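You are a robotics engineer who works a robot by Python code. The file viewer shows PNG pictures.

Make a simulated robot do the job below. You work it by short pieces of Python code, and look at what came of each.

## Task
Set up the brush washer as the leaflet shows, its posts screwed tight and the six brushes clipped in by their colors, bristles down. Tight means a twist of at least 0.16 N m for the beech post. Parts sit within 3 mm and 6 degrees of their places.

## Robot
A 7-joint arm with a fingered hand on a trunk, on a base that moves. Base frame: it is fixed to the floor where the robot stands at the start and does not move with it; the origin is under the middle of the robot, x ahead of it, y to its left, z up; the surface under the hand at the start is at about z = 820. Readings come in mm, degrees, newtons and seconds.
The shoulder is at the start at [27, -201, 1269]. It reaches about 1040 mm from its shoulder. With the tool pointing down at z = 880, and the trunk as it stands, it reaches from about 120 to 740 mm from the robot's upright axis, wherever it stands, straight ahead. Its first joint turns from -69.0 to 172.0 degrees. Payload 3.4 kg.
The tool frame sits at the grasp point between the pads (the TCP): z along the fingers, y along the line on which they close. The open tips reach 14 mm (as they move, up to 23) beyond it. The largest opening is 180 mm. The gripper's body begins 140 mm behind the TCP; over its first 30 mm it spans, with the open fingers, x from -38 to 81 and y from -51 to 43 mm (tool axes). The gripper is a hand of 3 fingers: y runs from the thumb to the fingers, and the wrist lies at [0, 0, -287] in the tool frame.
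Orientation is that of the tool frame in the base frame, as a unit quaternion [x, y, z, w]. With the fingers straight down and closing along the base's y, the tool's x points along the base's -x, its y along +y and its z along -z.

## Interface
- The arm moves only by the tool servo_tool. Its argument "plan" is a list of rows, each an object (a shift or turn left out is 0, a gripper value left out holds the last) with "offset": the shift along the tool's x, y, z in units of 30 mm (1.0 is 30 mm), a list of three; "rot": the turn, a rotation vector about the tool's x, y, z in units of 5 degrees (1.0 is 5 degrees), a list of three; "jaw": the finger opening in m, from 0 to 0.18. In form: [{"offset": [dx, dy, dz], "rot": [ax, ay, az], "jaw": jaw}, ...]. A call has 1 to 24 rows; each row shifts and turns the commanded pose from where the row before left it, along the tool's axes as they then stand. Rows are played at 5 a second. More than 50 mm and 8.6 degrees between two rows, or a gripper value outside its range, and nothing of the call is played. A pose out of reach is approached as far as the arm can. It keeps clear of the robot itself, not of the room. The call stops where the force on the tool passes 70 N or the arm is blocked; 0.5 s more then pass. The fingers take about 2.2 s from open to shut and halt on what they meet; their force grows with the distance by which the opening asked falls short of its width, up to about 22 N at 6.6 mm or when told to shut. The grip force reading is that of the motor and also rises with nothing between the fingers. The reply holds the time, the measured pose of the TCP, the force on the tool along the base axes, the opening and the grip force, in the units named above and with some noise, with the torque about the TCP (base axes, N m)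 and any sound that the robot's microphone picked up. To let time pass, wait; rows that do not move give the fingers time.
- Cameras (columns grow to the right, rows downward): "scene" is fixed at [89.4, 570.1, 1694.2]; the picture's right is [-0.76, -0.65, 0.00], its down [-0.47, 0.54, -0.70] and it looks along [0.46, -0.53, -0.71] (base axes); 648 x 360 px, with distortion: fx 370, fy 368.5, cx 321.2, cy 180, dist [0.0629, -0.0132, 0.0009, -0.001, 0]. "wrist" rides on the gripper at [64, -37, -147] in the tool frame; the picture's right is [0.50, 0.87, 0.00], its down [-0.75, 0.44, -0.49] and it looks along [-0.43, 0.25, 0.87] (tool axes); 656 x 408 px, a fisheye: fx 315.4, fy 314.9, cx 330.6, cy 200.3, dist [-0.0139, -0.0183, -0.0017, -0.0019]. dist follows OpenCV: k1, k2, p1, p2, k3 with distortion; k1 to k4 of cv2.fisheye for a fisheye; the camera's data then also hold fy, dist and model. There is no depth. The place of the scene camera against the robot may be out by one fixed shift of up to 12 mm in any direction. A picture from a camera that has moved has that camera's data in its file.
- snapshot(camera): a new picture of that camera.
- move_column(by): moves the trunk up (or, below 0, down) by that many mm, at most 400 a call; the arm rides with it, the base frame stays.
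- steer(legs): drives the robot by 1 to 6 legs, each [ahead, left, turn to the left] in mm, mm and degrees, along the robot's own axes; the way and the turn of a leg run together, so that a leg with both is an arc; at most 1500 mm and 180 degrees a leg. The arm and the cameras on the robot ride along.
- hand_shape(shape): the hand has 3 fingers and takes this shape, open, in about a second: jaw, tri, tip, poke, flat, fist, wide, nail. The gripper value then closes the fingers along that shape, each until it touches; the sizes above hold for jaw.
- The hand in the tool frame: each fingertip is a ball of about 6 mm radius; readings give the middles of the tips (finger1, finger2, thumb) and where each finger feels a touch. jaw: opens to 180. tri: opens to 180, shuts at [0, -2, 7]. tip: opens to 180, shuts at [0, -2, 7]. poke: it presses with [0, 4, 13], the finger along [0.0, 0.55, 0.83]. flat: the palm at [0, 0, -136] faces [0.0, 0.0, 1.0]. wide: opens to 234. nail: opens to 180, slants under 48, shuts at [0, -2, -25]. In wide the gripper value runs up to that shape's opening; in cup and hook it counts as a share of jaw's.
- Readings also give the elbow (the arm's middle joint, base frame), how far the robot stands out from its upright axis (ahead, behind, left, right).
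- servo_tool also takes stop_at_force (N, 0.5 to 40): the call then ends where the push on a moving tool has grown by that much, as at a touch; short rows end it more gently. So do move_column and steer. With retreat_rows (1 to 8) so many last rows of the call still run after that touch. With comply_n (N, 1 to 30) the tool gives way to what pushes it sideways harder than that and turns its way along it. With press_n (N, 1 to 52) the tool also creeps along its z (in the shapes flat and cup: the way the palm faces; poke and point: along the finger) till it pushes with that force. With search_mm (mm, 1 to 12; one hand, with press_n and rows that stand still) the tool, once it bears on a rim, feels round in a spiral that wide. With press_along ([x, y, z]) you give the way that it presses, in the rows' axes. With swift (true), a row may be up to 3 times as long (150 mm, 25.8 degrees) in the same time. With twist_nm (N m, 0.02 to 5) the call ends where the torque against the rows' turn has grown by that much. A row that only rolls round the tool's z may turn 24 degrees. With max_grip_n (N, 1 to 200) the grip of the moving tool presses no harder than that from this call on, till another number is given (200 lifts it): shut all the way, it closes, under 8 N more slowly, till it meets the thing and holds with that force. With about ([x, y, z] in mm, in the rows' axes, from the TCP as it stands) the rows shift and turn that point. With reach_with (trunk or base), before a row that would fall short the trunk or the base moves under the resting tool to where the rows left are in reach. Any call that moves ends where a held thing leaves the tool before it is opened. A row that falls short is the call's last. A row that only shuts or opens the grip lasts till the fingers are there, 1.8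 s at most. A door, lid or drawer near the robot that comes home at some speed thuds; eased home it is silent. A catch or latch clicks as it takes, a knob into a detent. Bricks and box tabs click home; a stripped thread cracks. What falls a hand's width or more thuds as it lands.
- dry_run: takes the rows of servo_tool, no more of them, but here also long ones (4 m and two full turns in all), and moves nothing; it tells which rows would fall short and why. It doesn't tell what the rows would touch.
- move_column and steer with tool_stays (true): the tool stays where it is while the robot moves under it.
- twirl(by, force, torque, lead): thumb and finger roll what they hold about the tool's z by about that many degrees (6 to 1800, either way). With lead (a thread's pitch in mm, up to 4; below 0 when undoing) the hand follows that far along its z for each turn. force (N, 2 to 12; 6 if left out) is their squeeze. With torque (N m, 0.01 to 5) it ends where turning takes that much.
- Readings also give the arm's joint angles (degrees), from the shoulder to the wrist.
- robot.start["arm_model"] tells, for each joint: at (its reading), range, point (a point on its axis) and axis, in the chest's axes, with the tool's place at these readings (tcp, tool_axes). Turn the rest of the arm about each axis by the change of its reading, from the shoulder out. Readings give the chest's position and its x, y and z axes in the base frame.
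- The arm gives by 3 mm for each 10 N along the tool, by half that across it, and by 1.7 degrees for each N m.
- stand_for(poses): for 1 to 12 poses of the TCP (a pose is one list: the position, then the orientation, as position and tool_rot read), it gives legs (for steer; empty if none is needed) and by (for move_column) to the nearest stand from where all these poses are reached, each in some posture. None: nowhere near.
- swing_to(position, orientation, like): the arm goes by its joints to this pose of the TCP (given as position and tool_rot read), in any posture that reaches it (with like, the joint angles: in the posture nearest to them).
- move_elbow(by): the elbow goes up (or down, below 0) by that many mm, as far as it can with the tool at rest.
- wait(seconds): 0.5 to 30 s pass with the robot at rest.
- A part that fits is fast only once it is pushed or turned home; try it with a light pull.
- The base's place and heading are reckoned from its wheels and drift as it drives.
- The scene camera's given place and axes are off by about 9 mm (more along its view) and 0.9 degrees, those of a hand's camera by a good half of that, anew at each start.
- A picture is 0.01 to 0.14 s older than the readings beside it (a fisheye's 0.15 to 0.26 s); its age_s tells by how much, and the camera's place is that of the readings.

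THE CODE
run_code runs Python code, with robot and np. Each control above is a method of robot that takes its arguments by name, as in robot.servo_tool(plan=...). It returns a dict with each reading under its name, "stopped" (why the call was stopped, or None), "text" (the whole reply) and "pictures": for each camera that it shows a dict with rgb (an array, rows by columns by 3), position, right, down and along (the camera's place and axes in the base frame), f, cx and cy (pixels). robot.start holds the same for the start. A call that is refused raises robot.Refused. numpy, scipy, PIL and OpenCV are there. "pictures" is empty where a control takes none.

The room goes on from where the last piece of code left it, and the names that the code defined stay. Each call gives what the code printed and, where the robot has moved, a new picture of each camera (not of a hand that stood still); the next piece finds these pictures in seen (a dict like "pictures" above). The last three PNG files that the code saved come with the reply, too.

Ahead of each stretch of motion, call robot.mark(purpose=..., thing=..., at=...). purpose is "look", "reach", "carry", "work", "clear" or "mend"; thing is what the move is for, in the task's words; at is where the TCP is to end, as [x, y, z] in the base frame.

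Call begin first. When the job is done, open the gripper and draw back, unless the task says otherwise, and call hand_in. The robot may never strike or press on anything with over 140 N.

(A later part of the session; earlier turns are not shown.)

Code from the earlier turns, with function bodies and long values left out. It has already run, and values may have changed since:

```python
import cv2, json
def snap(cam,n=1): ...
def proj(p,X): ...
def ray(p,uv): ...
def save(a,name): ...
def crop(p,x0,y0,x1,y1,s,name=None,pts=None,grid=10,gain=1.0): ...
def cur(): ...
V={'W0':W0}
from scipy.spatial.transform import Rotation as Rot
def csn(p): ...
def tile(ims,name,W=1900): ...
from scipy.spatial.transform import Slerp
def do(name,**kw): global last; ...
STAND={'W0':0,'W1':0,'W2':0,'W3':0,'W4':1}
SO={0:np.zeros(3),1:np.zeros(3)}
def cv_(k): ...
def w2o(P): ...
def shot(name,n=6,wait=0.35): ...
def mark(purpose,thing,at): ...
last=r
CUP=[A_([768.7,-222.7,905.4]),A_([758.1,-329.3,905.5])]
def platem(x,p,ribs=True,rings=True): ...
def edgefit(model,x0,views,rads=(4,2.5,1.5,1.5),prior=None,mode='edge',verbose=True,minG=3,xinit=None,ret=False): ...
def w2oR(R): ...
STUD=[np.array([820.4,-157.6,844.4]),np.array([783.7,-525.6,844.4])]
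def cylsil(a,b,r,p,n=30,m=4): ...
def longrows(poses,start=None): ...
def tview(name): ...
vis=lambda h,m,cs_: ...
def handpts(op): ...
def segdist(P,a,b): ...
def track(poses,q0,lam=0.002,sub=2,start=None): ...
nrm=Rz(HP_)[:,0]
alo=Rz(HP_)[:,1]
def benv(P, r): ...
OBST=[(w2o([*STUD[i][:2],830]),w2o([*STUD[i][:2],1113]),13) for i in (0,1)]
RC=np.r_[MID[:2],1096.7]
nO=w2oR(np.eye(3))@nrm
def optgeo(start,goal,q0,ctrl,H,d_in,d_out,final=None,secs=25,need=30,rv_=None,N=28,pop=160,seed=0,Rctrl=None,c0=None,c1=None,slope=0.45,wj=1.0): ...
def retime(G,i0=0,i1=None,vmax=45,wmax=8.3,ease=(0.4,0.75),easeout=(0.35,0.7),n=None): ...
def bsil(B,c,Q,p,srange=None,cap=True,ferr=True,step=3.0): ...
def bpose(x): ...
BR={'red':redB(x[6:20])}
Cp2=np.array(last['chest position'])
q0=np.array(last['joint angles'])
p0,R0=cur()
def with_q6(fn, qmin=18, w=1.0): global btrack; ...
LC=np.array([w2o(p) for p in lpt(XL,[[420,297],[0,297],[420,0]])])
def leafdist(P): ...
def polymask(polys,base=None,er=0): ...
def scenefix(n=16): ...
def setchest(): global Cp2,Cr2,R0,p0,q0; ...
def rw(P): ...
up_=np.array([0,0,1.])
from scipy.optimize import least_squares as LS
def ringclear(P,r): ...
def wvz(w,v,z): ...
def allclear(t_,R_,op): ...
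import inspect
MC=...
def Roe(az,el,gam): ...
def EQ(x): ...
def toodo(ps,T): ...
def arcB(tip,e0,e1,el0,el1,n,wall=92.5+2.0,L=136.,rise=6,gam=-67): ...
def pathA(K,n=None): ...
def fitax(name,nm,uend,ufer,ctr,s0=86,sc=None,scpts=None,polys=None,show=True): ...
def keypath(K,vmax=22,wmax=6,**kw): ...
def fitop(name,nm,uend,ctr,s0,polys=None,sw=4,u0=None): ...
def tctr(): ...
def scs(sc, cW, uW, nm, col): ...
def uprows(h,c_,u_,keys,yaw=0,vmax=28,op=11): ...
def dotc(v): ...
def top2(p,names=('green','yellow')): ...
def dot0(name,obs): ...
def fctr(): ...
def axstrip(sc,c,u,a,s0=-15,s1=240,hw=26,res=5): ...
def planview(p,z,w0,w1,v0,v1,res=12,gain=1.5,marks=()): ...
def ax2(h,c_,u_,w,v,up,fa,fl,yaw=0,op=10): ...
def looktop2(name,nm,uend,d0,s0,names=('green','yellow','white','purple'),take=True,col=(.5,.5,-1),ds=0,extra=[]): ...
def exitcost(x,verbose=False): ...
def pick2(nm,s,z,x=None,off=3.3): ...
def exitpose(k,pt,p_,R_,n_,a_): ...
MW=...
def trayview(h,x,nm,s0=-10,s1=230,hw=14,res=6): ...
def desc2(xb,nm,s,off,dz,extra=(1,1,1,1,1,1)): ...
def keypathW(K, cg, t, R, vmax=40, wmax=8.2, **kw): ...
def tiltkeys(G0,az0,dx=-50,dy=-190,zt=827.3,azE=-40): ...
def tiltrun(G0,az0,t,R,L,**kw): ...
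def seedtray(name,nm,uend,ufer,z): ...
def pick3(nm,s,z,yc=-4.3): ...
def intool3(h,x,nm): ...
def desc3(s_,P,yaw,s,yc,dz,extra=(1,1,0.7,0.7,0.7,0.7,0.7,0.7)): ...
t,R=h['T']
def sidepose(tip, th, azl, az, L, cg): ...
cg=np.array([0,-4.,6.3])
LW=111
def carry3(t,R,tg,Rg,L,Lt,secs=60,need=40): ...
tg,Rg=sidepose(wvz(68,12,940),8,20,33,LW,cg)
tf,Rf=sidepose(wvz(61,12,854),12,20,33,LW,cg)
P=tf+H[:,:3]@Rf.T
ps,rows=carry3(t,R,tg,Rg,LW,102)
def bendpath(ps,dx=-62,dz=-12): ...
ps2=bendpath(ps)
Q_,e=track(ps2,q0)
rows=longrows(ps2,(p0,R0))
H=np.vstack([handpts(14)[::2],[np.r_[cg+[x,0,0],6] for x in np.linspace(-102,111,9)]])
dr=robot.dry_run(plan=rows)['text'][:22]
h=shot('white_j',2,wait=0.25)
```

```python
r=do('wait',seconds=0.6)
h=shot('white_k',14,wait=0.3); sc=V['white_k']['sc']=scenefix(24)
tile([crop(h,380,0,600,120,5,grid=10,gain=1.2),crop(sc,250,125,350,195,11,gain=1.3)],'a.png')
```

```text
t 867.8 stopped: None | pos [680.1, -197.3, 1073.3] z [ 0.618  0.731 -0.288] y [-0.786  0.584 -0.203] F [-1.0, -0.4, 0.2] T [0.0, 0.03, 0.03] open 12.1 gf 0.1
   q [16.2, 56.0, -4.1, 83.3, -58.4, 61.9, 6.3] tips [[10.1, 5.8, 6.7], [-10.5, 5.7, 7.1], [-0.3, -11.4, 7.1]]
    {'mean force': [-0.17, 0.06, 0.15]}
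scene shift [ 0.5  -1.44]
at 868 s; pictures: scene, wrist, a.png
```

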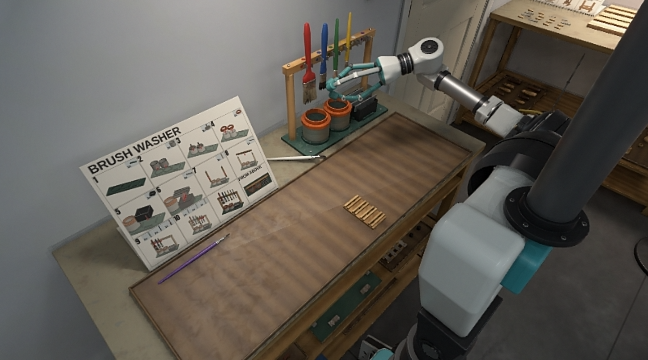

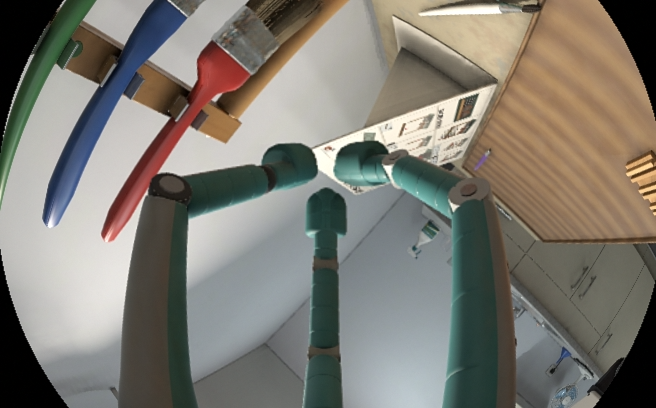

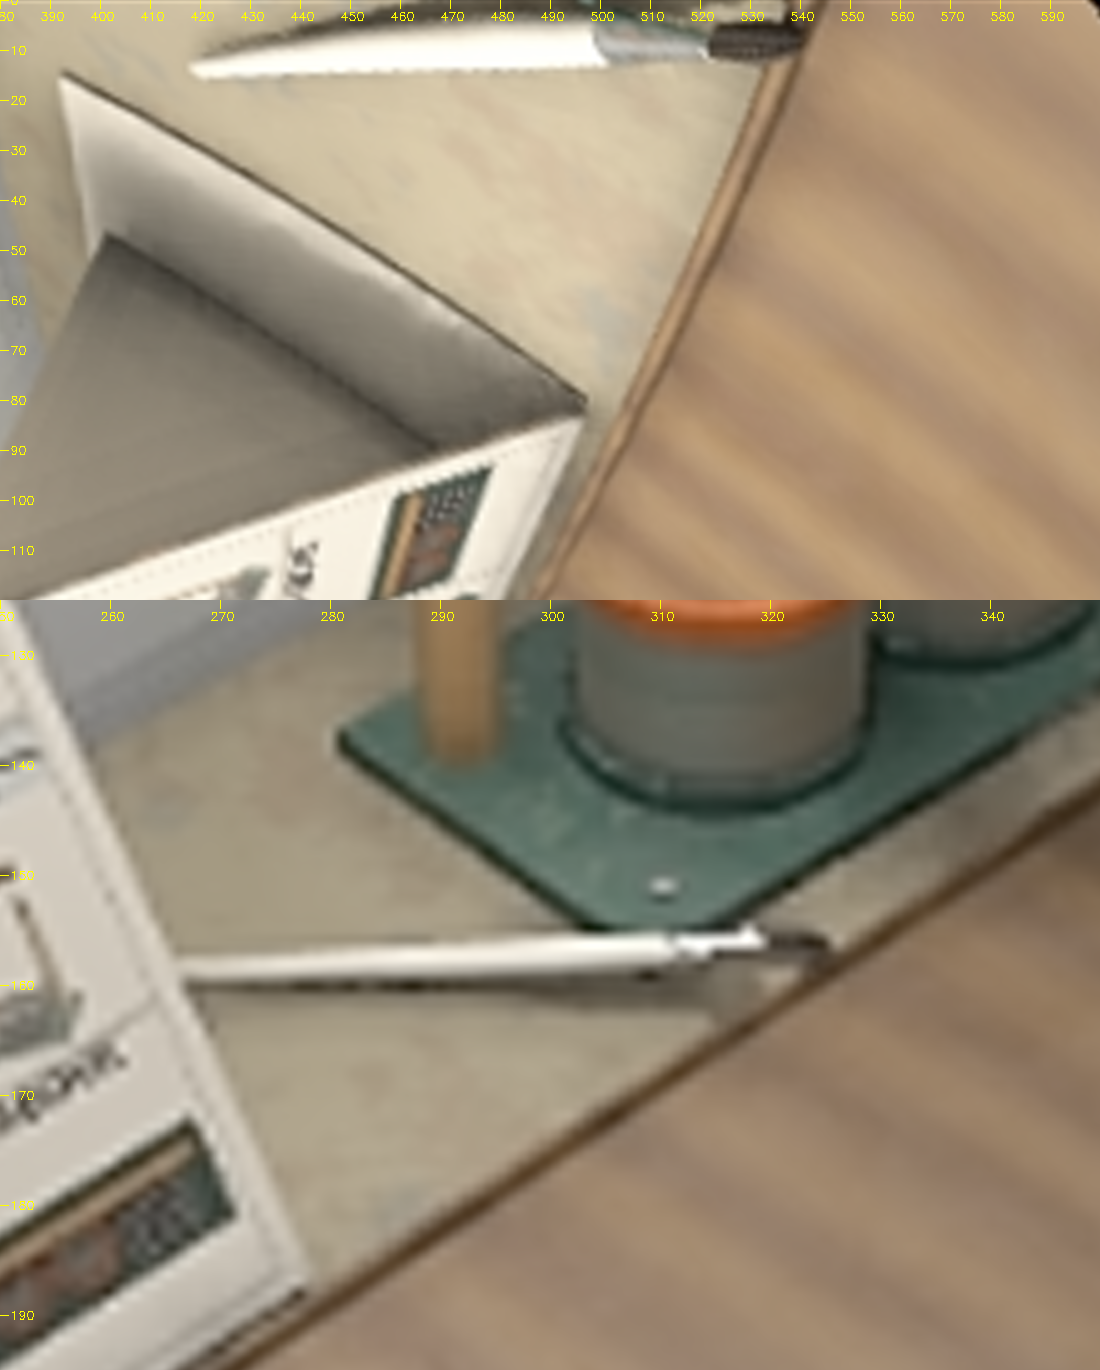

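```python
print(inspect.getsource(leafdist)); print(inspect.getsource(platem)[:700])
V['white_k']['mask']=polymask(MC)
def leftsc(p):
    L=lambda w_,z_,v0:np.array([RC-w_*nrm+v*alo+[0,0,z_] for v in np.arange(v0,196,2.)]); c=np.r_[STUD[0][:2],1084.7]
    return [L(12,-12,20),L(12,12,20)]+cylsil(c-[0,0,190],c-[0,0,10],12.95,p,40,6)
print(rw(STUD[0]),rw(STUD[1]))
h=cv_('white_k'); scp=dict(sc); scp['position']=np.array(V['green_a']['sc']['position'])
def res(x):
    E,u,_=EQ(x)
    def dl(p,uv): a=proj(p,E+np.outer(np.arange(0,213,.5),u)); i=min(np.linalg.norm(a-uv,axis=1).argmin(),len(a)-2); t=a[i+1]-a[i]; t/=np.linalg.norm(t); d=uv-a[i]; return d[0]*t[1]-d[1]*t[0]
    return np.r_[(proj(h,np.array([E-u*1.5,E+u*161.7,E+u*211]))-[(418,13.7),(499,9.3),(541,8)]).ravel()*0.4,(proj(scp,np.array([E+u*161.7,E+u*211]))-[(311,156.5),(325.5,156.3)]).ravel()*1.5,dl(scp,np.array((268,158.6)))*1.5,(x[2]-823)*0.5]
s_=LS(res,[820,20,823,225,4]); print(s_.x.round(1),s_.fun.round(1)); xk=s_.x; E,uf,QW=EQ(xk); print([(E+uf*s).round(0) for s in (0,82,120,162,211)],[rw(E+uf*s) for s in (0,82,120,162,211)]); print('leaf',leafdist(w2o(E+uf*82)[None]),leafdist((E+uf*82)[None]))
```

```text
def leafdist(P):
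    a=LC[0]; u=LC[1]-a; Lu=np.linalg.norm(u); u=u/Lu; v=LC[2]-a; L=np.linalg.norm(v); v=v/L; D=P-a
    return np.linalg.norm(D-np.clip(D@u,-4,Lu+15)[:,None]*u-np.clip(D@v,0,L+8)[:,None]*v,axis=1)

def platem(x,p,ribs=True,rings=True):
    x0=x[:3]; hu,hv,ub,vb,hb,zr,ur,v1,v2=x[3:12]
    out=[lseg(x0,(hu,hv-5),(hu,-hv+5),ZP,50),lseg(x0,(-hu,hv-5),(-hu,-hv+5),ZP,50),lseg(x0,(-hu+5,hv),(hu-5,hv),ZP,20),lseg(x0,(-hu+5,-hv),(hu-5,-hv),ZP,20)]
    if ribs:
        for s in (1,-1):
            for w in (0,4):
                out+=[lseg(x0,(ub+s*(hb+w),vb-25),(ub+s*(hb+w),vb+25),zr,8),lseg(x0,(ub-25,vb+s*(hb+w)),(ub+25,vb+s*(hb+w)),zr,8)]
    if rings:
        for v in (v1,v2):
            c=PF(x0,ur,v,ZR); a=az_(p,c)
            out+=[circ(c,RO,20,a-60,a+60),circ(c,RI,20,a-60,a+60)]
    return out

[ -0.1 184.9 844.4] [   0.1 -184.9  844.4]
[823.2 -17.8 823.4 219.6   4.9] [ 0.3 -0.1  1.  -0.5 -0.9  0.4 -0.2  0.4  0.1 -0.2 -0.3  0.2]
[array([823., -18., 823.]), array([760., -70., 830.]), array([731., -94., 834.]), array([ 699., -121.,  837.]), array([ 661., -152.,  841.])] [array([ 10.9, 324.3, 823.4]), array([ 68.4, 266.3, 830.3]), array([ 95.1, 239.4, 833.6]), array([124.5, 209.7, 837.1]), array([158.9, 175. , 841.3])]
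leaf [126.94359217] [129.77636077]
at 868 s; pictures: none, as the robot has not moved
```

```python
def onplane(f,uv,az,off=0):
    n=np.array([-np.sin(np.radians(az)),np.cos(np.radians(az)),0]); r_=ray(f,[uv])[0]; o=f['position']; P=o+r_*(off-o@n)/(r_@n); return np.round([P@[np.cos(np.radians(az)),np.sin(np.radians(az)),0],P[2]],1)
def planeimg(f,az,r0=-10,r1=130,z0=-150,z1=25,res=5,off=0):
    er=np.array([np.cos(np.radians(az)),np.sin(np.radians(az)),0]); n=np.array([-er[1],er[0],0]); Rr,Z=np.meshgrid(np.arange(r0,r1,1/res),np.arange(z0,z1,1/res)); uv=proj(f,Rr.reshape(-1,1)*er+Z.reshape(-1,1)*up_+n*off).reshape(*Z.shape,2).astype(np.float32)
    o=np.clip(255*(np.clip(cv2.remap(np.asarray(f['rgb'],np.float32),uv[...,0],uv[...,1],cv2.INTER_CUBIC),0,255)/255)**(1/1.4),0,255).astype(np.uint8).copy()
    for r_ in range(0,r1,20): x=int((r_-r0)*res); cv2.line(o,(x,0),(x,12),(255,255,0),1); cv2.putText(o,str(r_),(x-8,26),0,0.45,(255,255,0),1)
    for z in range(-140,z1,20): y=int((z-z0)*res); cv2.line(o,(0,y),(12,y),(255,255,0),1); cv2.putText(o,str(z),(14,y+4),0,0.45,(255,255,0),1)
    return o
fa_,fb_=tview('sl0_a'),tview('white_f')
print('nail knuckle',onplane(fa_,(553,177),30,-9),'distal joint',onplane(fa_,(440,152),30,-8),'| tip knuckle',onplane(fb_,(477,188),30,-9),'distal',onplane(fb_,(404,152),30,-8))
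save(np.hstack([planeimg(fa_,30,res=4),planeimg(fa_,270,res=4),planeimg(fb_,30,res=4)]),'a.png'); print(LC)
```

```text
nail knuckle [ 77.  -84.8] distal joint [ 55.4 -39. ] | tip knuckle [ 56.9 -72.6] distal [ 43.2 -23.9]
[[ 685.53144083   48.30898029  828.91237584]
 [ 720.35650841  453.79383525  829.37781507]
 [ 828.62835848   35.7248966  1085.21978448]]
at 868 s; pictures: a.png
```

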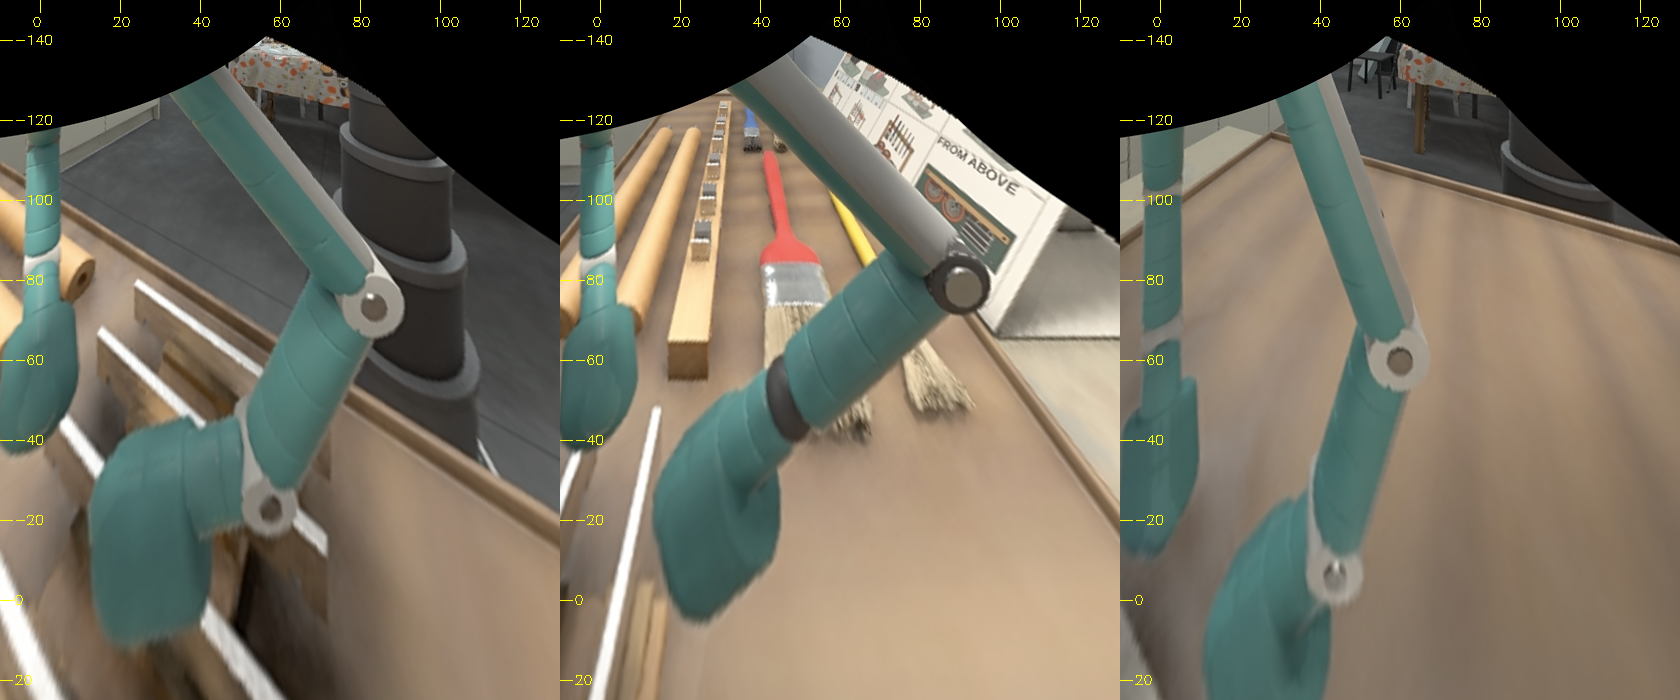

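```python
def skew(v): return np.array([[0,-v[2],v[1]],[v[2],0,-v[0]],[-v[1],v[0],0]])
def creep(th,azt,dl=0,r=5.4,F0=3.0,lever=35,W=0.11,gdir=(0,0,1),T=8,c=0.8,rt=3,mu=0.9,k=3.0,kt=1.5,wi=(1,1,1.6),log=False,rho=5.0):
    # th: slant toward axial; azt: tool azimuth of the tail; dl: offset outward; returns the course of slant and offset
    ea=np.array([[np.cos(a),np.sin(a),0] for a in np.radians([30,150,270])]); et=np.cross(up_,ea); S=r+rho; g=np.array(gdir,float)
    u=np.array([-np.cos(np.radians(azt))*np.cos(np.radians(th)),-np.sin(np.radians(azt))*np.cos(np.radians(th)),np.sin(np.radians(th))])
    s=LS(lambda x:np.r_[np.linalg.norm(np.cross(ea*x[3]-x[:3],u),axis=1)-S,x[:3]@u,0.01*(x[2]-dl)],[0,0,dl,1.25*S]).x if th>8 else LS(lambda x:np.r_[np.linalg.norm(np.cross(ea*x[3]-x[:3],u),axis=1)-S,x[:3]@u,(x[2]-dl)],[0,0,dl,1.33*S]).x
    p=s[:3].copy(); a=np.full(3,s[3]); b=np.zeros(3); a0=a.copy()
    if th>8: e=up_-u*u[2]; p+=dl*e/np.linalg.norm(e)
    dt=0.004; out=[]; kn=8; cn=0.4; Ft=np.zeros(3); cc=np.full(3,c)
    for it in range(int(T/dt)):
        D=np.diag([1e-3]*3+[2e-2]*3+[0.15]*3+[0.15,0.15,50]); f=np.zeros(12); f[:3]=W*g; f[3:6]=np.cross(u*lever,W*g); f[6:9]=-(F0*np.array(wi)+k*((a-a0)-(a-a0).mean())); f[9:]=-kt*b; Js=[]; Ns=[]
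        for i in range(3):
            B=ea[i]*a[i]+et[i]*b[i]; d=B-p; d-=u*(d@u); dist=np.linalg.norm(d); n=d/dist; N=max(0,kn*(S-dist)); J=np.zeros((3,12)); q=B-n*rho-p; J[:,:3]=np.eye(3); J[:,3:6]=-skew(q); J[:,6+i]=-ea[i]; J[:,9+i]=-et[i]; Pt=np.eye(3)-np.outer(n,n); Js.append(Pt@J); Ns.append(N)
            if N>0: D+=J.T@(cc[i]*Pt+cn*np.outer(n,n))@J; D[3:6,3:6]+=cc[i]*rt**2*np.outer(n,n); f+=J.T@(-n*N)
        for i in range(3):
            for j in range(i):
                d=ea[i]*a[i]+et[i]*b[i]-ea[j]*a[j]-et[j]*b[j]; L=np.linalg.norm(d)
                if L<11: Fv=d/L*kn*(11-L); f[6+i]+=Fv@ea[i]; f[9+i]+=Fv@et[i]; f[6+j]-=Fv@ea[j]; f[9+j]-=Fv@et[j]
        v=np.linalg.solve(D,f)
        for i in range(3): cc[i]=min(c,0.5*cc[i]+0.5*mu*max(Ns[i],0.02)/(np.linalg.norm(Js[i]@v)+1e-6))
        p=p+v[:3]*dt; u=u+np.cross(v[3:6],u)*dt; u/=np.linalg.norm(u); a+=v[6:9]*dt; b+=v[9:]*dt; e=up_-u*u[2]; off=p@e/np.linalg.norm(e)
        if it%250==0: out.append((round(np.degrees(np.arcsin(u[2]))),round(np.degrees(np.arctan2(-u[1],-u[0]))%360),round(off,1)))
        if abs(off)>9 and u[2]<0.95: out.append('lost at %.1f s'%(it*dt)); break
    return out
print('flat, thumb opposed, 6 N',creep(0,180,1.0,F0=3.5,lever=15))
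print('flat, finger opposed, 4 N',creep(0,120,1.8,F0=2.5))
print('yellow oblique',creep(41,113,0,r=6,F0=2.2,W=0.14,gdir=(-0.2,0.5,0.84)))
for th in (15,22,30,40):
    for dl in (-1,0,1): print(th,dl,creep(th,120,dl,F0=2.2,T=7))
```

```text
flat, thumb opposed, 6 N [(0, 180, np.float64(1.0)), (1, 180, np.float64(2.0)), (2, 181, np.float64(4.0)), (7, 184, np.float64(7.5)), 'lost at 3.1 s']
flat, finger opposed, 4 N [(0, 120, np.float64(2.1)), 'lost at 0.2 s']
yellow oblique [(45, 117, np.float64(0.6)), (75, 67, np.float64(1.1)), (84, 66, np.float64(0.8)), (88, 14, np.float64(0.1)), (88, 301, np.float64(-0.4)), (87, 291, np.float64(-0.4)), (86, 289, np.float64(-0.4)), (86, 289, np.float64(-0.4))]
15 -1 [(15, 121, np.float64(-0.8)), (23, 124, np.float64(-0.5)), (31, 125, np.float64(-0.6)), (40, 126, np.float64(-0.5)), (51, 127, np.float64(-0.4)), (63, 127, np.float64(-0.1)), (75, 126, np.float64(0.1))]
15 0 [(15, 121, np.float64(0.2)), (25, 118, np.float64(2.0)), (38, 108, np.float64(3.2)), (53, 93, np.float64(4.0)), (62, 90, np.float64(5.0)), (69, 90, np.float64(6.4)), (75, 90, np.float64(8.1))]
15 1 [(15, 118, np.float64(1.3)), 'lost at 0.2 s']
22 -1 [(22, 121, np.float64(-0.9)), (33, 125, np.float64(-0.6)), (43, 127, np.float64(-0.6)), (55, 128, np.float64(-0.4)), (67, 128, np.float64(-0.1)), (78, 127, np.float64(0.1)), (85, 125, np.float64(0.2))]
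22 0 [(58, 120, np.float64(0.2)), (79, 95, np.float64(1.0)), (84, 93, np.float64(0.7)), (88, 92, np.float64(0.6)), (89, 92, np.float64(0.5)), (90, 91, np.float64(0.4)), (90, 91, np.float64(0.4))]
22 1 [(23, 117, np.float64(1.4)), (45, 95, np.float64(4.6)), (56, 91, np.float64(6.3)), (66, 90, np.float64(8.3)), 'lost at 3.4 s']
30 -1 [(31, 122, np.float64(-0.9)), (47, 129, np.float64(-0.9)), (58, 132, np.float64(-0.7)), (70, 133, np.float64(-0.3)), (80, 133, np.float64(0.0)), (86, 131, np.float64(0.2)), (89, 129, np.float64(0.2))]
30 0 [(30, 122, np.float64(0.2)), (52, 114, np.float64(1.4)), (65, 105, np.float64(1.4)), (75, 99, np.float64(1.1)), (82, 96, np.float64(0.8)), (86, 94, np.float64(0.6)), (88, 93, np.float64(0.5))]
30 1 [(32, 116, np.float64(1.5)), (56, 93, np.float64(3.0)), (65, 90, np.float64(2.9)), (72, 90, np.float64(2.7)), (77, 90, np.float64(2.0)), (81, 90, np.float64(1.5)), (84, 90, np.float64(1.0))]
40 -1 [(41, 123, np.float64(-1.1)), (63, 138, np.float64(-0.8)), (75, 139, np.float64(-0.3)), (83, 139, np.float64(-0.0)), (87, 138, np.float64(0.1)), (89, 136, np.float64(0.2)), (90, 133, np.float64(0.2))]
40 0 [(40, 122, np.float64(0.2)), (68, 84, np.float64(1.5)), (77, 87, np.float64(1.1)), (83, 88, np.float64(0.8)), (87, 89, np.float64(0.6)), (89, 89, np.float64(0.5)), (90, 89, np.float64(0.4))]
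40 1 [(43, 114, np.float64(1.6)), (65, 87, np.float64(2.1)), (72, 89, np.float64(1.6)), (79, 89, np.float64(1.2)), (84, 90, np.float64(0.8)), (87, 90, np.float64(0.6)), (89, 90, np.float64(0.5))]
at 868 s; pictures: none, as the robot has not moved
```

```python
src=inspect.getsource(creep)
i=src.index('    s=LS('); j=src.index('    dt=0.004')
src=src[:i]+'''    e=up_-u*u[2]; e/=np.linalg.norm(e); l=np.cross(e,u)
    def A(y): 
        c0=e*dl+l*y; U=ea-np.outer(ea@u,u); qa=(U*U).sum(1); qb=U@c0; return (qb+np.sqrt(np.maximum(qb*qb-qa*(c0@c0-S*S),0)))/qa
    ys=np.linspace(-6,6,121); y=ys[np.argmin([A(y).std() for y in ys])]; p=e*dl+l*y; a=A(y); b=np.zeros(3); a0=a.copy()
'''+src[j:]
src=src.replace("if it%250==0: out.append((round(np.degrees(np.arcsin(u[2]))),round(np.degrees(np.arctan2(-u[1],-u[0]))%360),round(off,1)))","if it%375==0: out.append('%d/%d/%.1f'%(np.degrees(np.arcsin(u[2])),np.degrees(np.arctan2(-u[1],-u[0]))%360,off))").replace("if abs(off)>9 and u[2]<0.95:","if abs(off)>9:").replace("return out","return ' '.join(out)")
exec(src)
print('check yellow',creep(41,113,0,r=6,F0=2.2,W=0.14,gdir=(-0.2,0.5,0.84),c=2))
for azt in (120,180):
  for th in (0,12,24):
    for dl in (-3,-2,-1,0,1): print(azt,th,dl,creep(th,azt,dl,F0=2.2,T=7.6))
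```

```text
check yellow 40/112/0.0 79/297/0.9 74/295/0.8 72/295/0.8 70/294/0.8 68/294/0.7
120 0 -3 1/124/-2.8 6/125/-3.8 20/140/-7.0 lost at 3.6 s
120 0 -2 0/120/-2.0 2/123/-3.5 7/126/-6.2 lost at 3.5 s
120 0 -1 0/121/-0.7 3/123/-0.7 7/124/-1.2 12/125/-2.3 19/130/-4.1 43/151/-7.8
120 0 0 0/120/0.3 3/123/1.1 7/122/2.3 12/117/4.5 42/93/8.5 lost at 6.2 s
120 0 1 0/118/1.3 lost at 0.1 s
120 12 -3 12/120/-3.0 40/148/-6.1 lost at 2.7 s
120 12 -2 12/123/-1.8 25/124/-1.5 38/129/-2.4 61/150/-3.0 70/153/-2.4 80/152/-1.6
120 12 -1 48/119/-0.5 79/97/0.4 87/96/0.0 89/97/-0.1 89/95/-0.1 89/70/0.0
120 12 0 12/119/0.2 22/121/1.0 34/116/1.9 58/94/2.8 70/90/2.2 77/90/1.5
120 12 1 11/119/1.2 23/118/2.6 45/94/4.8 61/89/7.5 lost at 5.3 s
120 24 -3 59/119/-2.2 83/145/-2.9 87/151/-3.0 89/155/-3.0 89/176/-2.6 89/329/3.2
120 24 -2 26/115/-1.3 46/125/-2.0 64/136/-2.5 77/145/-2.3 85/150/-2.0 88/153/-1.8
120 24 -1 59/119/-0.6 86/117/-0.6 89/120/-0.7 89/121/-0.7 89/35/0.2 89/326/0.8
120 24 0 24/121/0.1 52/109/1.8 70/96/1.6 80/92/1.0 87/90/0.6 89/90/0.4
120 24 1 59/119/1.0 82/90/2.0 87/88/1.7 88/88/1.5 89/88/1.5 89/90/1.4
180 0 -3 37/180/-2.0 65/163/-0.9 80/160/-0.3 87/159/0.0 89/157/0.1 89/149/0.2
180 0 -2 37/180/-1.2 65/176/-0.2 81/175/-0.1 87/175/0.0 89/174/0.0 89/166/0.1
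180 0 -1 37/180/-0.4 66/198/1.0 80/202/0.3 87/202/0.0 89/202/-0.1 89/200/-0.1
180 0 0 37/180/0.3 79/205/2.8 83/207/0.9 87/207/0.1 89/206/-0.1 89/203/-0.1
180 0 1 37/180/1.1 78/204/4.3 83/206/4.0 85/206/3.1 87/206/1.1 89/208/0.2
180 12 -3 48/180/-2.1 83/159/-1.8 88/152/-1.7 89/145/-1.5 89/122/-1.0 89/353/1.8
180 12 -2 12/180/-2.0 23/175/-3.5 43/155/-6.4 lost at 4.2 s
180 12 -1 12/182/-0.6 22/181/-0.0 34/181/-0.1 51/181/-0.3 69/180/-0.6 83/176/-0.6
180 12 0 12/179/0.2 22/183/1.8 37/193/3.4 55/205/4.8 67/206/6.6 lost at 7.5 s
180 12 1 48/180/1.1 82/206/3.5 86/207/1.8 88/208/0.8 89/209/0.5 89/205/0.5
180 24 -3 27/185/-2.3 48/174/-3.7 66/155/-4.5 73/151/-4.4 78/150/-4.3 81/150/-4.1
180 24 -2 24/180/-2.0 52/164/-3.8 64/152/-3.6 71/150/-3.1 79/149/-2.4 85/147/-2.0
180 24 -1 59/180/-0.6 83/184/-0.9 88/177/-0.9 89/168/-0.9 89/137/-0.6 89/17/1.0
180 24 0 59/180/0.2 82/200/0.2 88/202/-0.1 89/202/-0.1 89/193/-0.1 89/138/0.3
180 24 1 25/182/1.4 53/193/2.8 69/206/2.2 79/208/1.4 86/210/1.0 89/211/0.8
at 868 s; pictures: none, as the robot has not moved
```

```python
src=src.replace("a=A(y); b=np.zeros(3)","a=A(y)-0.35; b=np.zeros(3)").replace("v=np.linalg.solve(D,f)","v=np.linalg.solve(D,f); v[:6]/=max(1,np.linalg.norm(v[3:6])/1.5,np.linalg.norm(v[:3])/25)")
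exec(src)
def verdict(o):
    if 'lost' in o: return 'X'+o.split()[-2]
    w=o.split()[-1].split('/'); return '%s/%s'%(w[0],w[2])
print('yellow',creep(41,113,0,r=6,F0=2.2,W=0.14,gdir=(-0.2,0.5,0.84),c=2))
import itertools
for azt,wi in ((120,(1,1,1.6)),(120,(1,1,1)),(180,(1,1,1.6)),(180,(1,1,1))):
    print('tail az',azt,wi)
    for th in (0,10,18,26): print('  slant',th,[verdict(creep(th,azt,dl,F0=2.2,T=7.6,wi=wi)) for dl in (-3,-2,-1,0,1)])
```

```text
yellow 41/113/0.0 74/121/-0.0 87/188/-0.5 87/254/0.1 87/276/0.5 86/284/0.6
tail az 120 (1, 1, 1.6)
  slant 0 ['X2.7', 'X3.7', 'X5.5', '36/4.4', 'X4.9']
  slant 10 ['X2.9', 'X4.1', 'X7.4', '76/1.0', 'X5.8']
  slant 18 ['X3.3', 'X5.2', '85/-0.9', '86/0.5', '80/4.2']
  slant 26 ['X4.2', '84/-2.3', '88/-0.9', '89/0.4', '86/1.8']
tail az 120 (1, 1, 1)
  slant 0 ['X3.1', 'X4.2', 'X6.6', '22/2.3', 'X5.9']
  slant 10 ['X3.4', 'X4.8', '66/-6.9', '66/0.7', 'X7.0']
  slant 18 ['X3.9', 'X6.2', '80/-1.2', '81/0.2', '79/1.8']
  slant 26 ['X5.1', '82/-2.3', '86/-1.1', '87/0.0', '86/1.2']
tail az 180 (1, 1, 1.6)
  slant 0 ['X2.7', 'X3.7', 'X5.5', '30/3.4', 'X4.7']
  slant 10 ['X2.9', 'X4.2', 'X7.0', '76/0.2', 'X5.8']
  slant 18 ['X3.3', 'X5.1', '83/-1.0', '86/-0.0', '82/1.1']
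  slant 26 ['X4.2', '83/-2.3', '88/-0.9', '89/-0.0', '88/0.9']
tail az 180 (1, 1, 1)
  slant 0 ['X3.0', 'X4.3', 'X6.6', '23/2.2', 'X5.8']
  slant 10 ['X3.3', 'X4.9', '65/-6.9', '64/0.4', 'X6.9']
  slant 18 ['X3.8', 'X6.3', '79/-1.2', '82/0.1', '80/1.3']
  slant 26 ['X5.1', '82/-2.3', '86/-1.1', '87/0.0', '87/1.1']
at 868 s; pictures: none, as the robot has not moved
```

```python
src2=src.replace("log=False,rho=5.0","log=False,rho=5.0,t0=1e9,rate=30,upto=35,side=-82").replace("def creep(","def creep2(")
src2=src2.replace("        for i in range(3):\n            for j in range(i):","""        if it*dt>=t0 and (it*dt-t0)*rate<upto:
            if it*dt-t0<dt: th0=np.arcsin(u[2])
            er=th0+np.radians((it*dt-t0)*rate)-np.arcsin(u[2]); e_=up_-u*u[2]; e_/=np.linalg.norm(e_); Fe=e_*np.sign(side)*max(0,er)*600/abs(side); f[:3]+=Fe; f[3:6]+=np.cross(u*side,Fe)
        for i in range(3):
            for j in range(i):""")
exec(src2)
DL=(-2,-1,0,0.7,1.4,2.1,2.8)
print('offsets',DL)
for F0 in (0.8,1.3): print('hold at the CoM',F0,[verdict(creep2(0,180,dl,F0=F0,T=12.1,lever=3)) for dl in DL])
for mu in (0.6,1.0):
  for azt in (120,180):
    for F0,t0 in ((1.3,0.4),(1.3,3.0),(2.4,0.4)): print('mu',mu,'az',azt,'F',F0,'start',t0,[verdict(creep2(0,azt,dl,F0=F0,T=7.6,t0=t0,mu=mu)) for dl in DL])
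```

```text
offsets (-2, -1, 0, 0.7, 1.4, 2.1, 2.8)
hold at the CoM 0.8 ['X10.7', '1/-4.8', '1/2.1', '1/5.9', 'X10.0', 'X8.0', 'X6.4']
hold at the CoM 1.3 ['X6.5', 'X9.4', '2/4.7', 'X8.8', 'X6.8', 'X5.5', 'X4.5']
mu 0.6 az 120 F 1.3 start 0.4 ['X3.4', 'X5.9', '75/-0.8', 'X6.6', 'X4.1', 'X2.7', 'X1.3']
mu 0.6 az 120 F 1.3 start 3.0 ['X3.8', 'X7.0', '73/-0.5', 'X6.9', 'X4.0', 'X3.0', 'X1.6']
mu 0.6 az 120 F 2.4 start 0.4 ['X2.4', 'X3.6', '86/-0.1', 'X4.2', 'X2.9', 'X1.7', 'X1.2']
mu 0.6 az 180 F 1.3 start 0.4 ['X3.3', 'X5.9', '79/-0.3', 'X6.2', 'X3.8', 'X2.5', 'X1.2']
mu 0.6 az 180 F 1.3 start 3.0 ['X3.8', 'X7.0', '71/3.1', 'X6.8', 'X4.1', 'X2.9', 'X1.5']
mu 0.6 az 180 F 2.4 start 0.4 ['X2.2', 'X3.7', '88/0.0', 'X4.1', 'X2.9', 'X1.6', 'X1.1']
mu 1.0 az 120 F 1.3 start 0.4 ['X4.0', 'X6.4', '74/-1.4', '80/8.0', 'X5.1', 'X3.9', 'X3.1']
mu 1.0 az 120 F 1.3 start 3.0 ['X5.2', 'X7.4', '66/-1.0', '71/8.5', 'X5.8', 'X4.9', 'X3.7']
mu 1.0 az 120 F 2.4 start 0.4 ['X2.8', 'X4.1', '87/-0.0', 'X5.7', 'X3.7', 'X2.9', 'X2.4']
mu 1.0 az 180 F 1.3 start 0.4 ['X4.0', 'X6.4', '75/-0.6', 'X7.3', 'X4.7', 'X3.6', 'X2.8']
mu 1.0 az 180 F 1.3 start 3.0 ['X5.2', 'X7.5', '72/1.6', 'X7.5', 'X5.6', 'X4.7', 'X3.7']
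mu 1.0 az 180 F 2.4 start 0.4 ['X2.8', 'X4.2', '87/-0.0', 'X5.1', 'X3.4', 'X2.6', 'X2.1']
at 868 s; pictures: none, as the robot has not moved
```

```python
print(SO)
seenodo={}
for k,p in V.items():
    if 'odo' in p: seenodo.setdefault((STAND.get(k),tuple(np.round(p['odo']))),k)
print(seenodo); print(last['stands out'],last['trunk travel left (down, up)'])
setchest(); Cp0=Cp2.copy(); hd=np.radians(last['robot x, y, heading'][2]); lft=np.array([-np.sin(hd),np.cos(hd),0])
def slerpath(keys,n=6):
    out=[]
    for (pa,Ra),(pb,Rb) in zip(keys[:-1],keys[1:]):
        sl=Slerp([0,1],Rot.from_matrix([Ra,Rb])); out+=[(pa+(pb-pa)*s,sl(s).as_matrix()) for s in np.linspace(0,1,n+1)[1:]]
    return out
W_=lambda p,R:(w2o(p),w2oR(R))
keys=[(p0,R0),W_(E+uf*118+[0,0,30],Roe(219.6,-90,0)),W_(np.array([620,-250,900.]),Roe(290,-85,0)),W_(wvz(157,-100,876),Roe(0,-70,0)),W_(wvz(192,-100,862),Roe(0,-30,-65)),W_(wvz(215,-100,945),Roe(-5.65,-84,-65)),W_(wvz(95,-100,998),Roe(-5.65,-75,-65)),W_(wvz(90,-100,1120),Roe(-5.65,-78,-65)),W_(wvz(24,-100,1128),Roe(-5.65,-80,-65)),W_(wvz(24,-146,1128),Roe(-5.65,-80,-65))]
for sh_ in (0,-110,-150,-200):
    Cp2=Cp0+lft*sh_; Qa,_=track([(p0,R0)]*4,q0); Q_,e=track(slerpath(keys,8),Qa[-1],sub=2); print(sh_,round(e,3)); print(Q_[::8].round(0).astype(int).tolist(),'min q6',Q_[:,5].min().round(0),'max step',np.abs(np.diff(Q_,axis=0)).max().round(0))
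Cp2=Cp0
```

```text
{0: array([0., 0., 0.]), 1: array([-1.48867443, -2.47746859,  0.02500075]), 2: array([-1.86521804, -6.14075678, -0.3381711 ]), 3: array([ 0.6059537 , -2.36793105, -0.12931964])}
{(0, (np.float64(2.0), np.float64(-4.0), np.float64(-0.0))): 'W0', (1, (np.float64(64.0), np.float64(-142.0), np.float64(-4.0))): 'W4', (1, (np.float64(65.0), np.float64(-144.0), np.float64(-4.0))): 'cupA_g', (1, (np.float64(66.0), np.float64(-144.0), np.float64(-4.0))): 'cupB_h', (2, (np.float64(-4.0), np.float64(-161.0), np.float64(40.0))): 'sl1_a', (2, (np.float64(-5.0), np.float64(-161.0), np.float64(40.0))): 'sl1_s4', (3, (np.float64(82.0), np.float64(173.0), np.float64(-5.0))): 'r_a3', (None, (np.float64(82.0), np.float64(173.0), np.float64(-5.0))): 'yellow_z2'}
[644.0, 282.0, 252.0, 627.0] [-379.0, 163.0]
0 0.864
[[17, 56, -4, 82, -58, 63, 5], [66, 30, -56, 58, -120, 95, 66], [63, 58, -60, 83, -110, 94, -4], [53, 73, -58, 70, -95, 62, -101], [-33, 68, 2, 99, 4, -4, -144], [-60, 106, 49, 96, 94, -70, -172], [-66, 117, 59, 79, 98, -65, -172], [-66, 121, 75, 69, 97, -86, -172], [-66, 141, 80, 31, 100, -90, -172], [-66, 142, 91, 22, 93, -92, -172]] min q6 -92.0 max step 50.0
-110 0.327
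[[19, 53, -11, 94, -67, 51, 17], [68, 20, -59, 56, -121, 95, 75], [66, 49, -64, 87, -111, 96, 9], [59, 71, -65, 85, -103, 63, -82], [22, 87, -51, 114, -164, 22, 62], [54, 68, -45, 87, -105, 93, -12], [65, 56, -45, 71, -113, 91, -19], [81, 51, -45, 62, -116, 106, -22], [91, 38, -49, 36, -124, 103, -34], [94, 38, -49, 26, -126, 100, -42]] min q6 11.0 max step 49.0
-150 0.3
[[21, 52, -15, 97, -71, 48, 22], [69, 16, -60, 54, -121, 94, 77], [68, 45, -66, 88, -112, 97, 13], [61, 69, -68, 89, -105, 64, -75], [22, 84, -51, 118, -164, 28, 58], [56, 66, -48, 90, -106, 94, -6], [66, 55, -47, 75, -114, 92, -13], [81, 50, -47, 66, -115, 106, -17], [90, 38, -50, 41, -122, 104, -28], [92, 39, -50, 35, -123, 102, -34]] min q6 19.0 max step 34.0
-200 0.285
[[25, 50, -21, 100, -77, 43, 28], [70, 10, -62, 49, -122, 94, 79], [69, 40, -68, 87, -112, 98, 18], [64, 66, -71, 93, -109, 66, -67], [23, 80, -51, 122, -164, 36, 55], [58, 62, -49, 94, -107, 95, 1], [67, 52, -49, 78, -114, 93, -7], [81, 47, -49, 70, -114, 107, -10], [89, 36, -51, 46, -120, 105, -21], [90, 38, -51, 42, -120, 103, -27]] min q6 28.0 max step 25.0
at 868 s; pictures: none, as the robot has not moved
```

```python
setchest(); Rg=Roe(xk[3],-90+xk[4],0); tg=E+uf*106-Rg@np.array([0,-3.8,7+32]); Pg,Rgo=w2o(tg),w2oR(Rg); H=handpts(24)
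for dz in (0,32): P=Pg+Rgo[:,2]*dz+H[:,:3]@Rgo.T; print(dz,'leaflet',(leafdist(P)-H[:,3]).min().round(0),'obst',min((segdist(P,a,b)-rr-H[:,3]).min() for a,b,rr in OBST).round(0),'rings',ringclear(P,H[:,3]).min().round(0))
ctrl=[p0+(Pg-p0)*s+np.array([-45,10,10])*np.sin(np.pi*s) for s in (.15,.38,.62,.85)]
G=with_q6(lambda:optgeo((p0,R0),(Pg,Rgo),q0,ctrl,H[::2],np.array([-15,10,-10.]),np.array([-15,0,45.]),secs=40,need=40,slope=0.4),qmin=20)
ps=retime(G,wmax=8,vmax=36,ease=(0.35,0.6,0.85),easeout=(0.25,0.55,0.85)); Q_,e=track(ps,q0); print(len(ps),e)
for (p,R_),q in zip(ps,Q_[1:]): print(p.round(0),R_[:,2].round(2),q.round(0))
rows=longrows(ps,(p0,R0)); print(robot.dry_run(plan=rows)['text'][:60])
```

```text
0 leaflet 49.0 obst 25.0 rings 46.0
32 leaflet 58.0 obst 25.0 rings 40.0
gens 85 cost 303
len 247 turn 82; clear [69. 68. 66. 63. 60. 58. 57. 56. 54. 53. 51. 48. 47. 46. 43. 42. 41. 40.
 40. 39. 37. 34. 31. 30. 29. 29. 26. 18.] arm 33.0 
  end [[71.0, 25.0, -63.0, 50.0, -118.0, 96.0, 66.0], [69.0, 24.0, -56.0, 50.0, -123.0, 99.0, 65.0]] maxstep 3.0 margin 16.0 min|q6| 59.0 err 0.0 elbow [ 427. -194. 1162.]
14 0.0014669636718589263
[ 679. -191. 1066.] [ 0.61  0.72 -0.32] [ 17.  57.  -6.  83. -59.  62.   7.]
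[ 683. -184. 1054.] [ 0.59  0.71 -0.39] [ 20.  58. -10.  83. -62.  62.  11.]
[ 689. -174. 1038.] [ 0.55  0.68 -0.49] [ 26.  59. -16.  82. -67.  63.  17.]
[ 696. -162. 1018.] [ 0.5   0.63 -0.59] [ 33.  59. -23.  82. -74.  65.  25.]
[ 699. -148.  999.] [ 0.45  0.57 -0.68] [ 39.  58. -28.  82. -81.  68.  33.]
[ 701. -134.  981.] [ 0.39  0.51 -0.77] [ 45.  56. -34.  82. -88.  72.  40.]
[ 705. -120.  962.] [ 0.32  0.44 -0.84] [ 50.  52. -39.  81. -94.  77.  47.]
[ 711. -108.  942.] [ 0.25  0.36 -0.9 ] [  55.   48.  -43.   78. -100.   82.   52.]
[718. -98. 923.] [ 0.18  0.27 -0.95] [  59.   43.  -47.   73. -105.   86.   56.]
[725. -91. 906.] [ 0.11  0.18 -0.98] [  63.   39.  -51.   68. -110.   90.   60.]
[731. -85. 894.] [ 0.04  0.09 -1.  ] [  66.   33.  -55.   63. -114.   94.   63.]
[735. -81. 887.] [-0.02  0.01 -1.  ] [  69.   29.  -58.   57. -117.   97.   65.]
[738. -78. 879.] [-0.06 -0.05 -1.  ] [  70.   26.  -59.   52. -120.   98.   66.]
[741. -77. 871.] [-0.07 -0.05 -1.  ] [  70.   25.  -60.   50. -120.   98.   65.]
every row is in reach
fingertips at the last pose, as now be
at 868 s; pictures: scene, wrist
```

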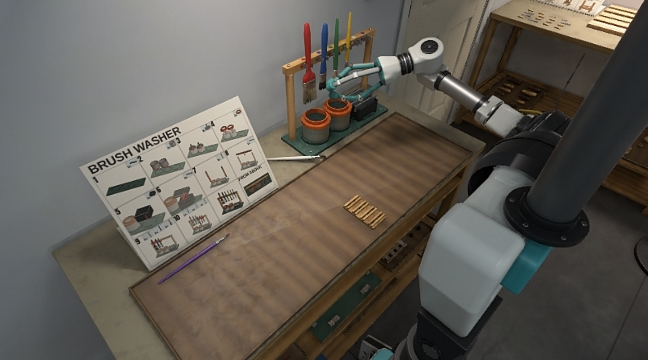

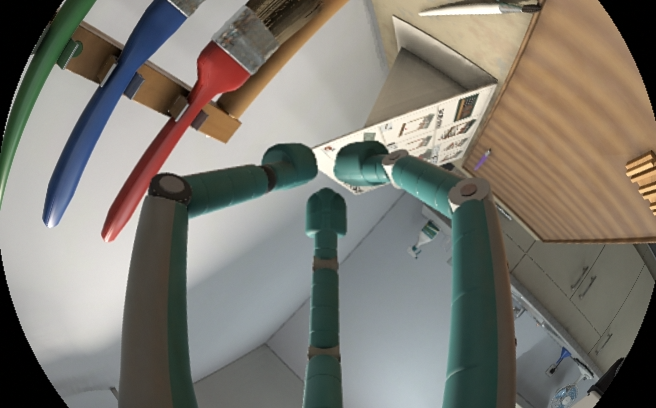

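```python
rows[3]['jaw']=0.024
mark('mend','white brush',Pg)
r=do('servo_tool',plan=rows,max_grip_n=2.2)
h=shot('white_l',14,wait=0.5); sc=V['white_l']['sc']=scenefix()
crop(h,130,0,560,380,2.6,'a.png',grid=20,gain=1.1,pts=proj(h,np.vstack(bsil(BR['white'],E+uf*107.6,QW,h,srange=(6,155),step=5))))
```

```text
t 871.7 stopped: None | pos [738.8, -76.1, 872.1] z [-0.066 -0.052 -0.996] y [-0.64   0.769  0.003] F [0.2, 0.5, 0.6] T [0.02, 0.0, -0.02] open 24.5 gf 0.0
   q [70.0, 25.3, -60.2, 52.3, -119.5, 97.8, 66.8] tips [[16.1, 8.0, 6.3], [-15.7, 9.3, 7.1], [0.3, -17.8, 7.2]]
    {"joints allow a turn about the tool's z of": [110.0, -240.0]}
scene shift [ 0.25 -0.56]
at 872 s; pictures: scene, wrist, a.png
```

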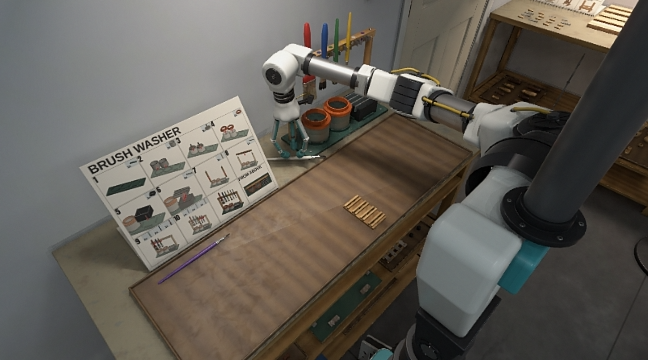

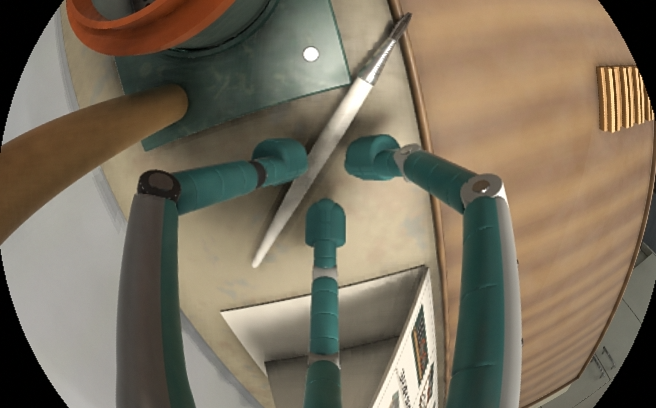

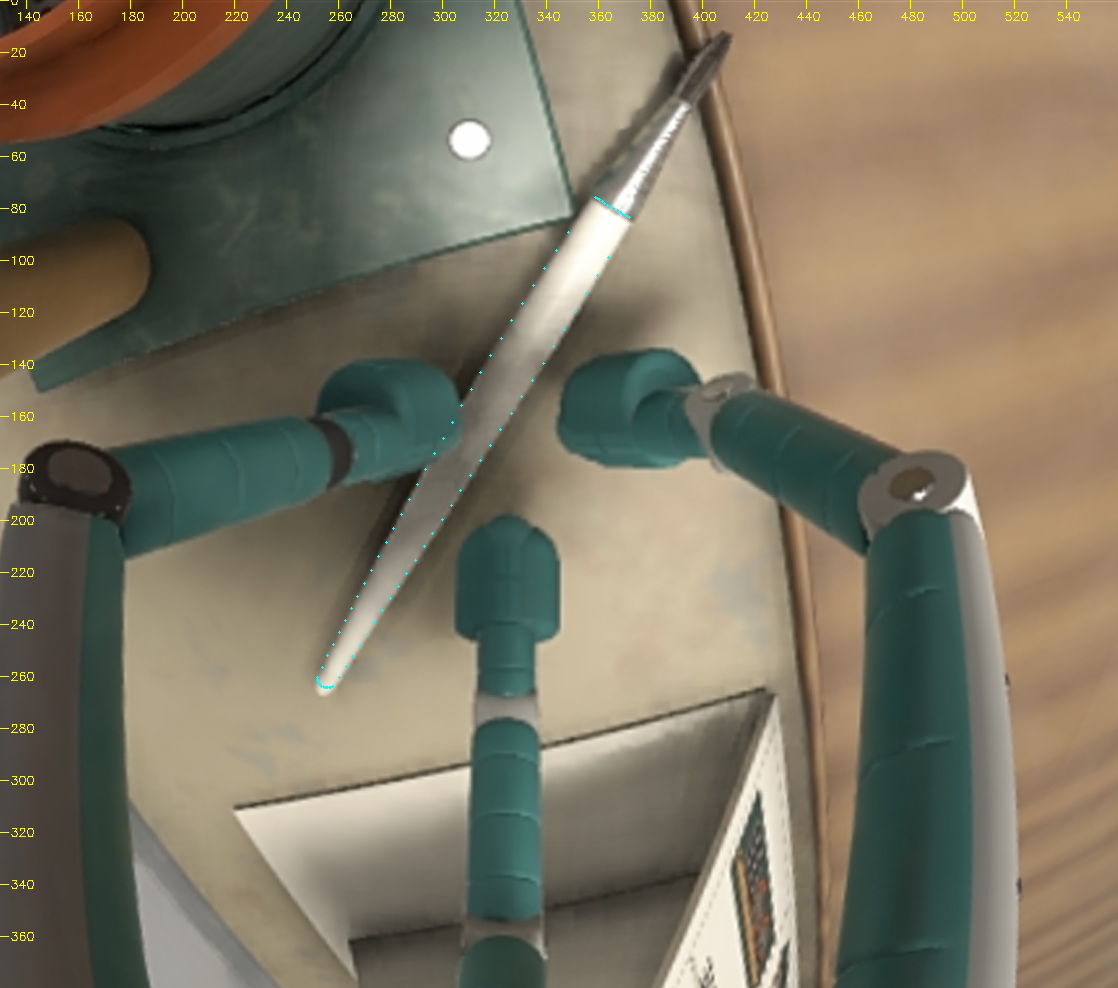

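```python
def freefit(name,nm,x0,polys,rads=(4,3,2,1.5,1.2)):
    h=cv_(name); h['mask']=polymask(polys,er=1); m=lambda x,p:bsil(BR[nm],*bpose(np.r_[x[:5],0]),p,srange=(6,BR[nm]['f'][0][0]-3),step=2)
    x=edgefit(m,x0[:5],[h],rads=rads,prior=[4,4,3,1.5,1.0],minG=5); return h,np.r_[x,0],vis(h,h['mask'],m(x,h))
x0=np.r_[E+uf*107.6,xk[3]+180,0]; 
print(bpose(np.r_[x0,0])[1][:,0].round(2),bpose(np.r_[x0[:3],xk[3],5,0])[1][:,0].round(2),uf.round(2))
x0=np.r_[E+uf*107.6,xk[3],5.0]
if bpose(np.r_[x0,0])[1][2,0]>0: x0[4]=-5.0
h,xl,pw=freefit('white_l','white',x0,MW); s_,P,yaw=intool3(h,xl,'white')
save(trayview(h,xl,'white'),'b.png'); crop(h,220,0,460,300,3.6,'a.png',grid=20,pts=pw)
```

```text
[-0.77 -0.64  0.  ] [0.77 0.63 0.09] [-0.77 -0.64  0.09]
[741.23 -85.5  834.22 219.6   -4.49] n 168 med 0.21
at x=0: s 107.0 y -6.2 z 37.8 yaw -0.0
at 872 s; pictures: b.png, a.png
```

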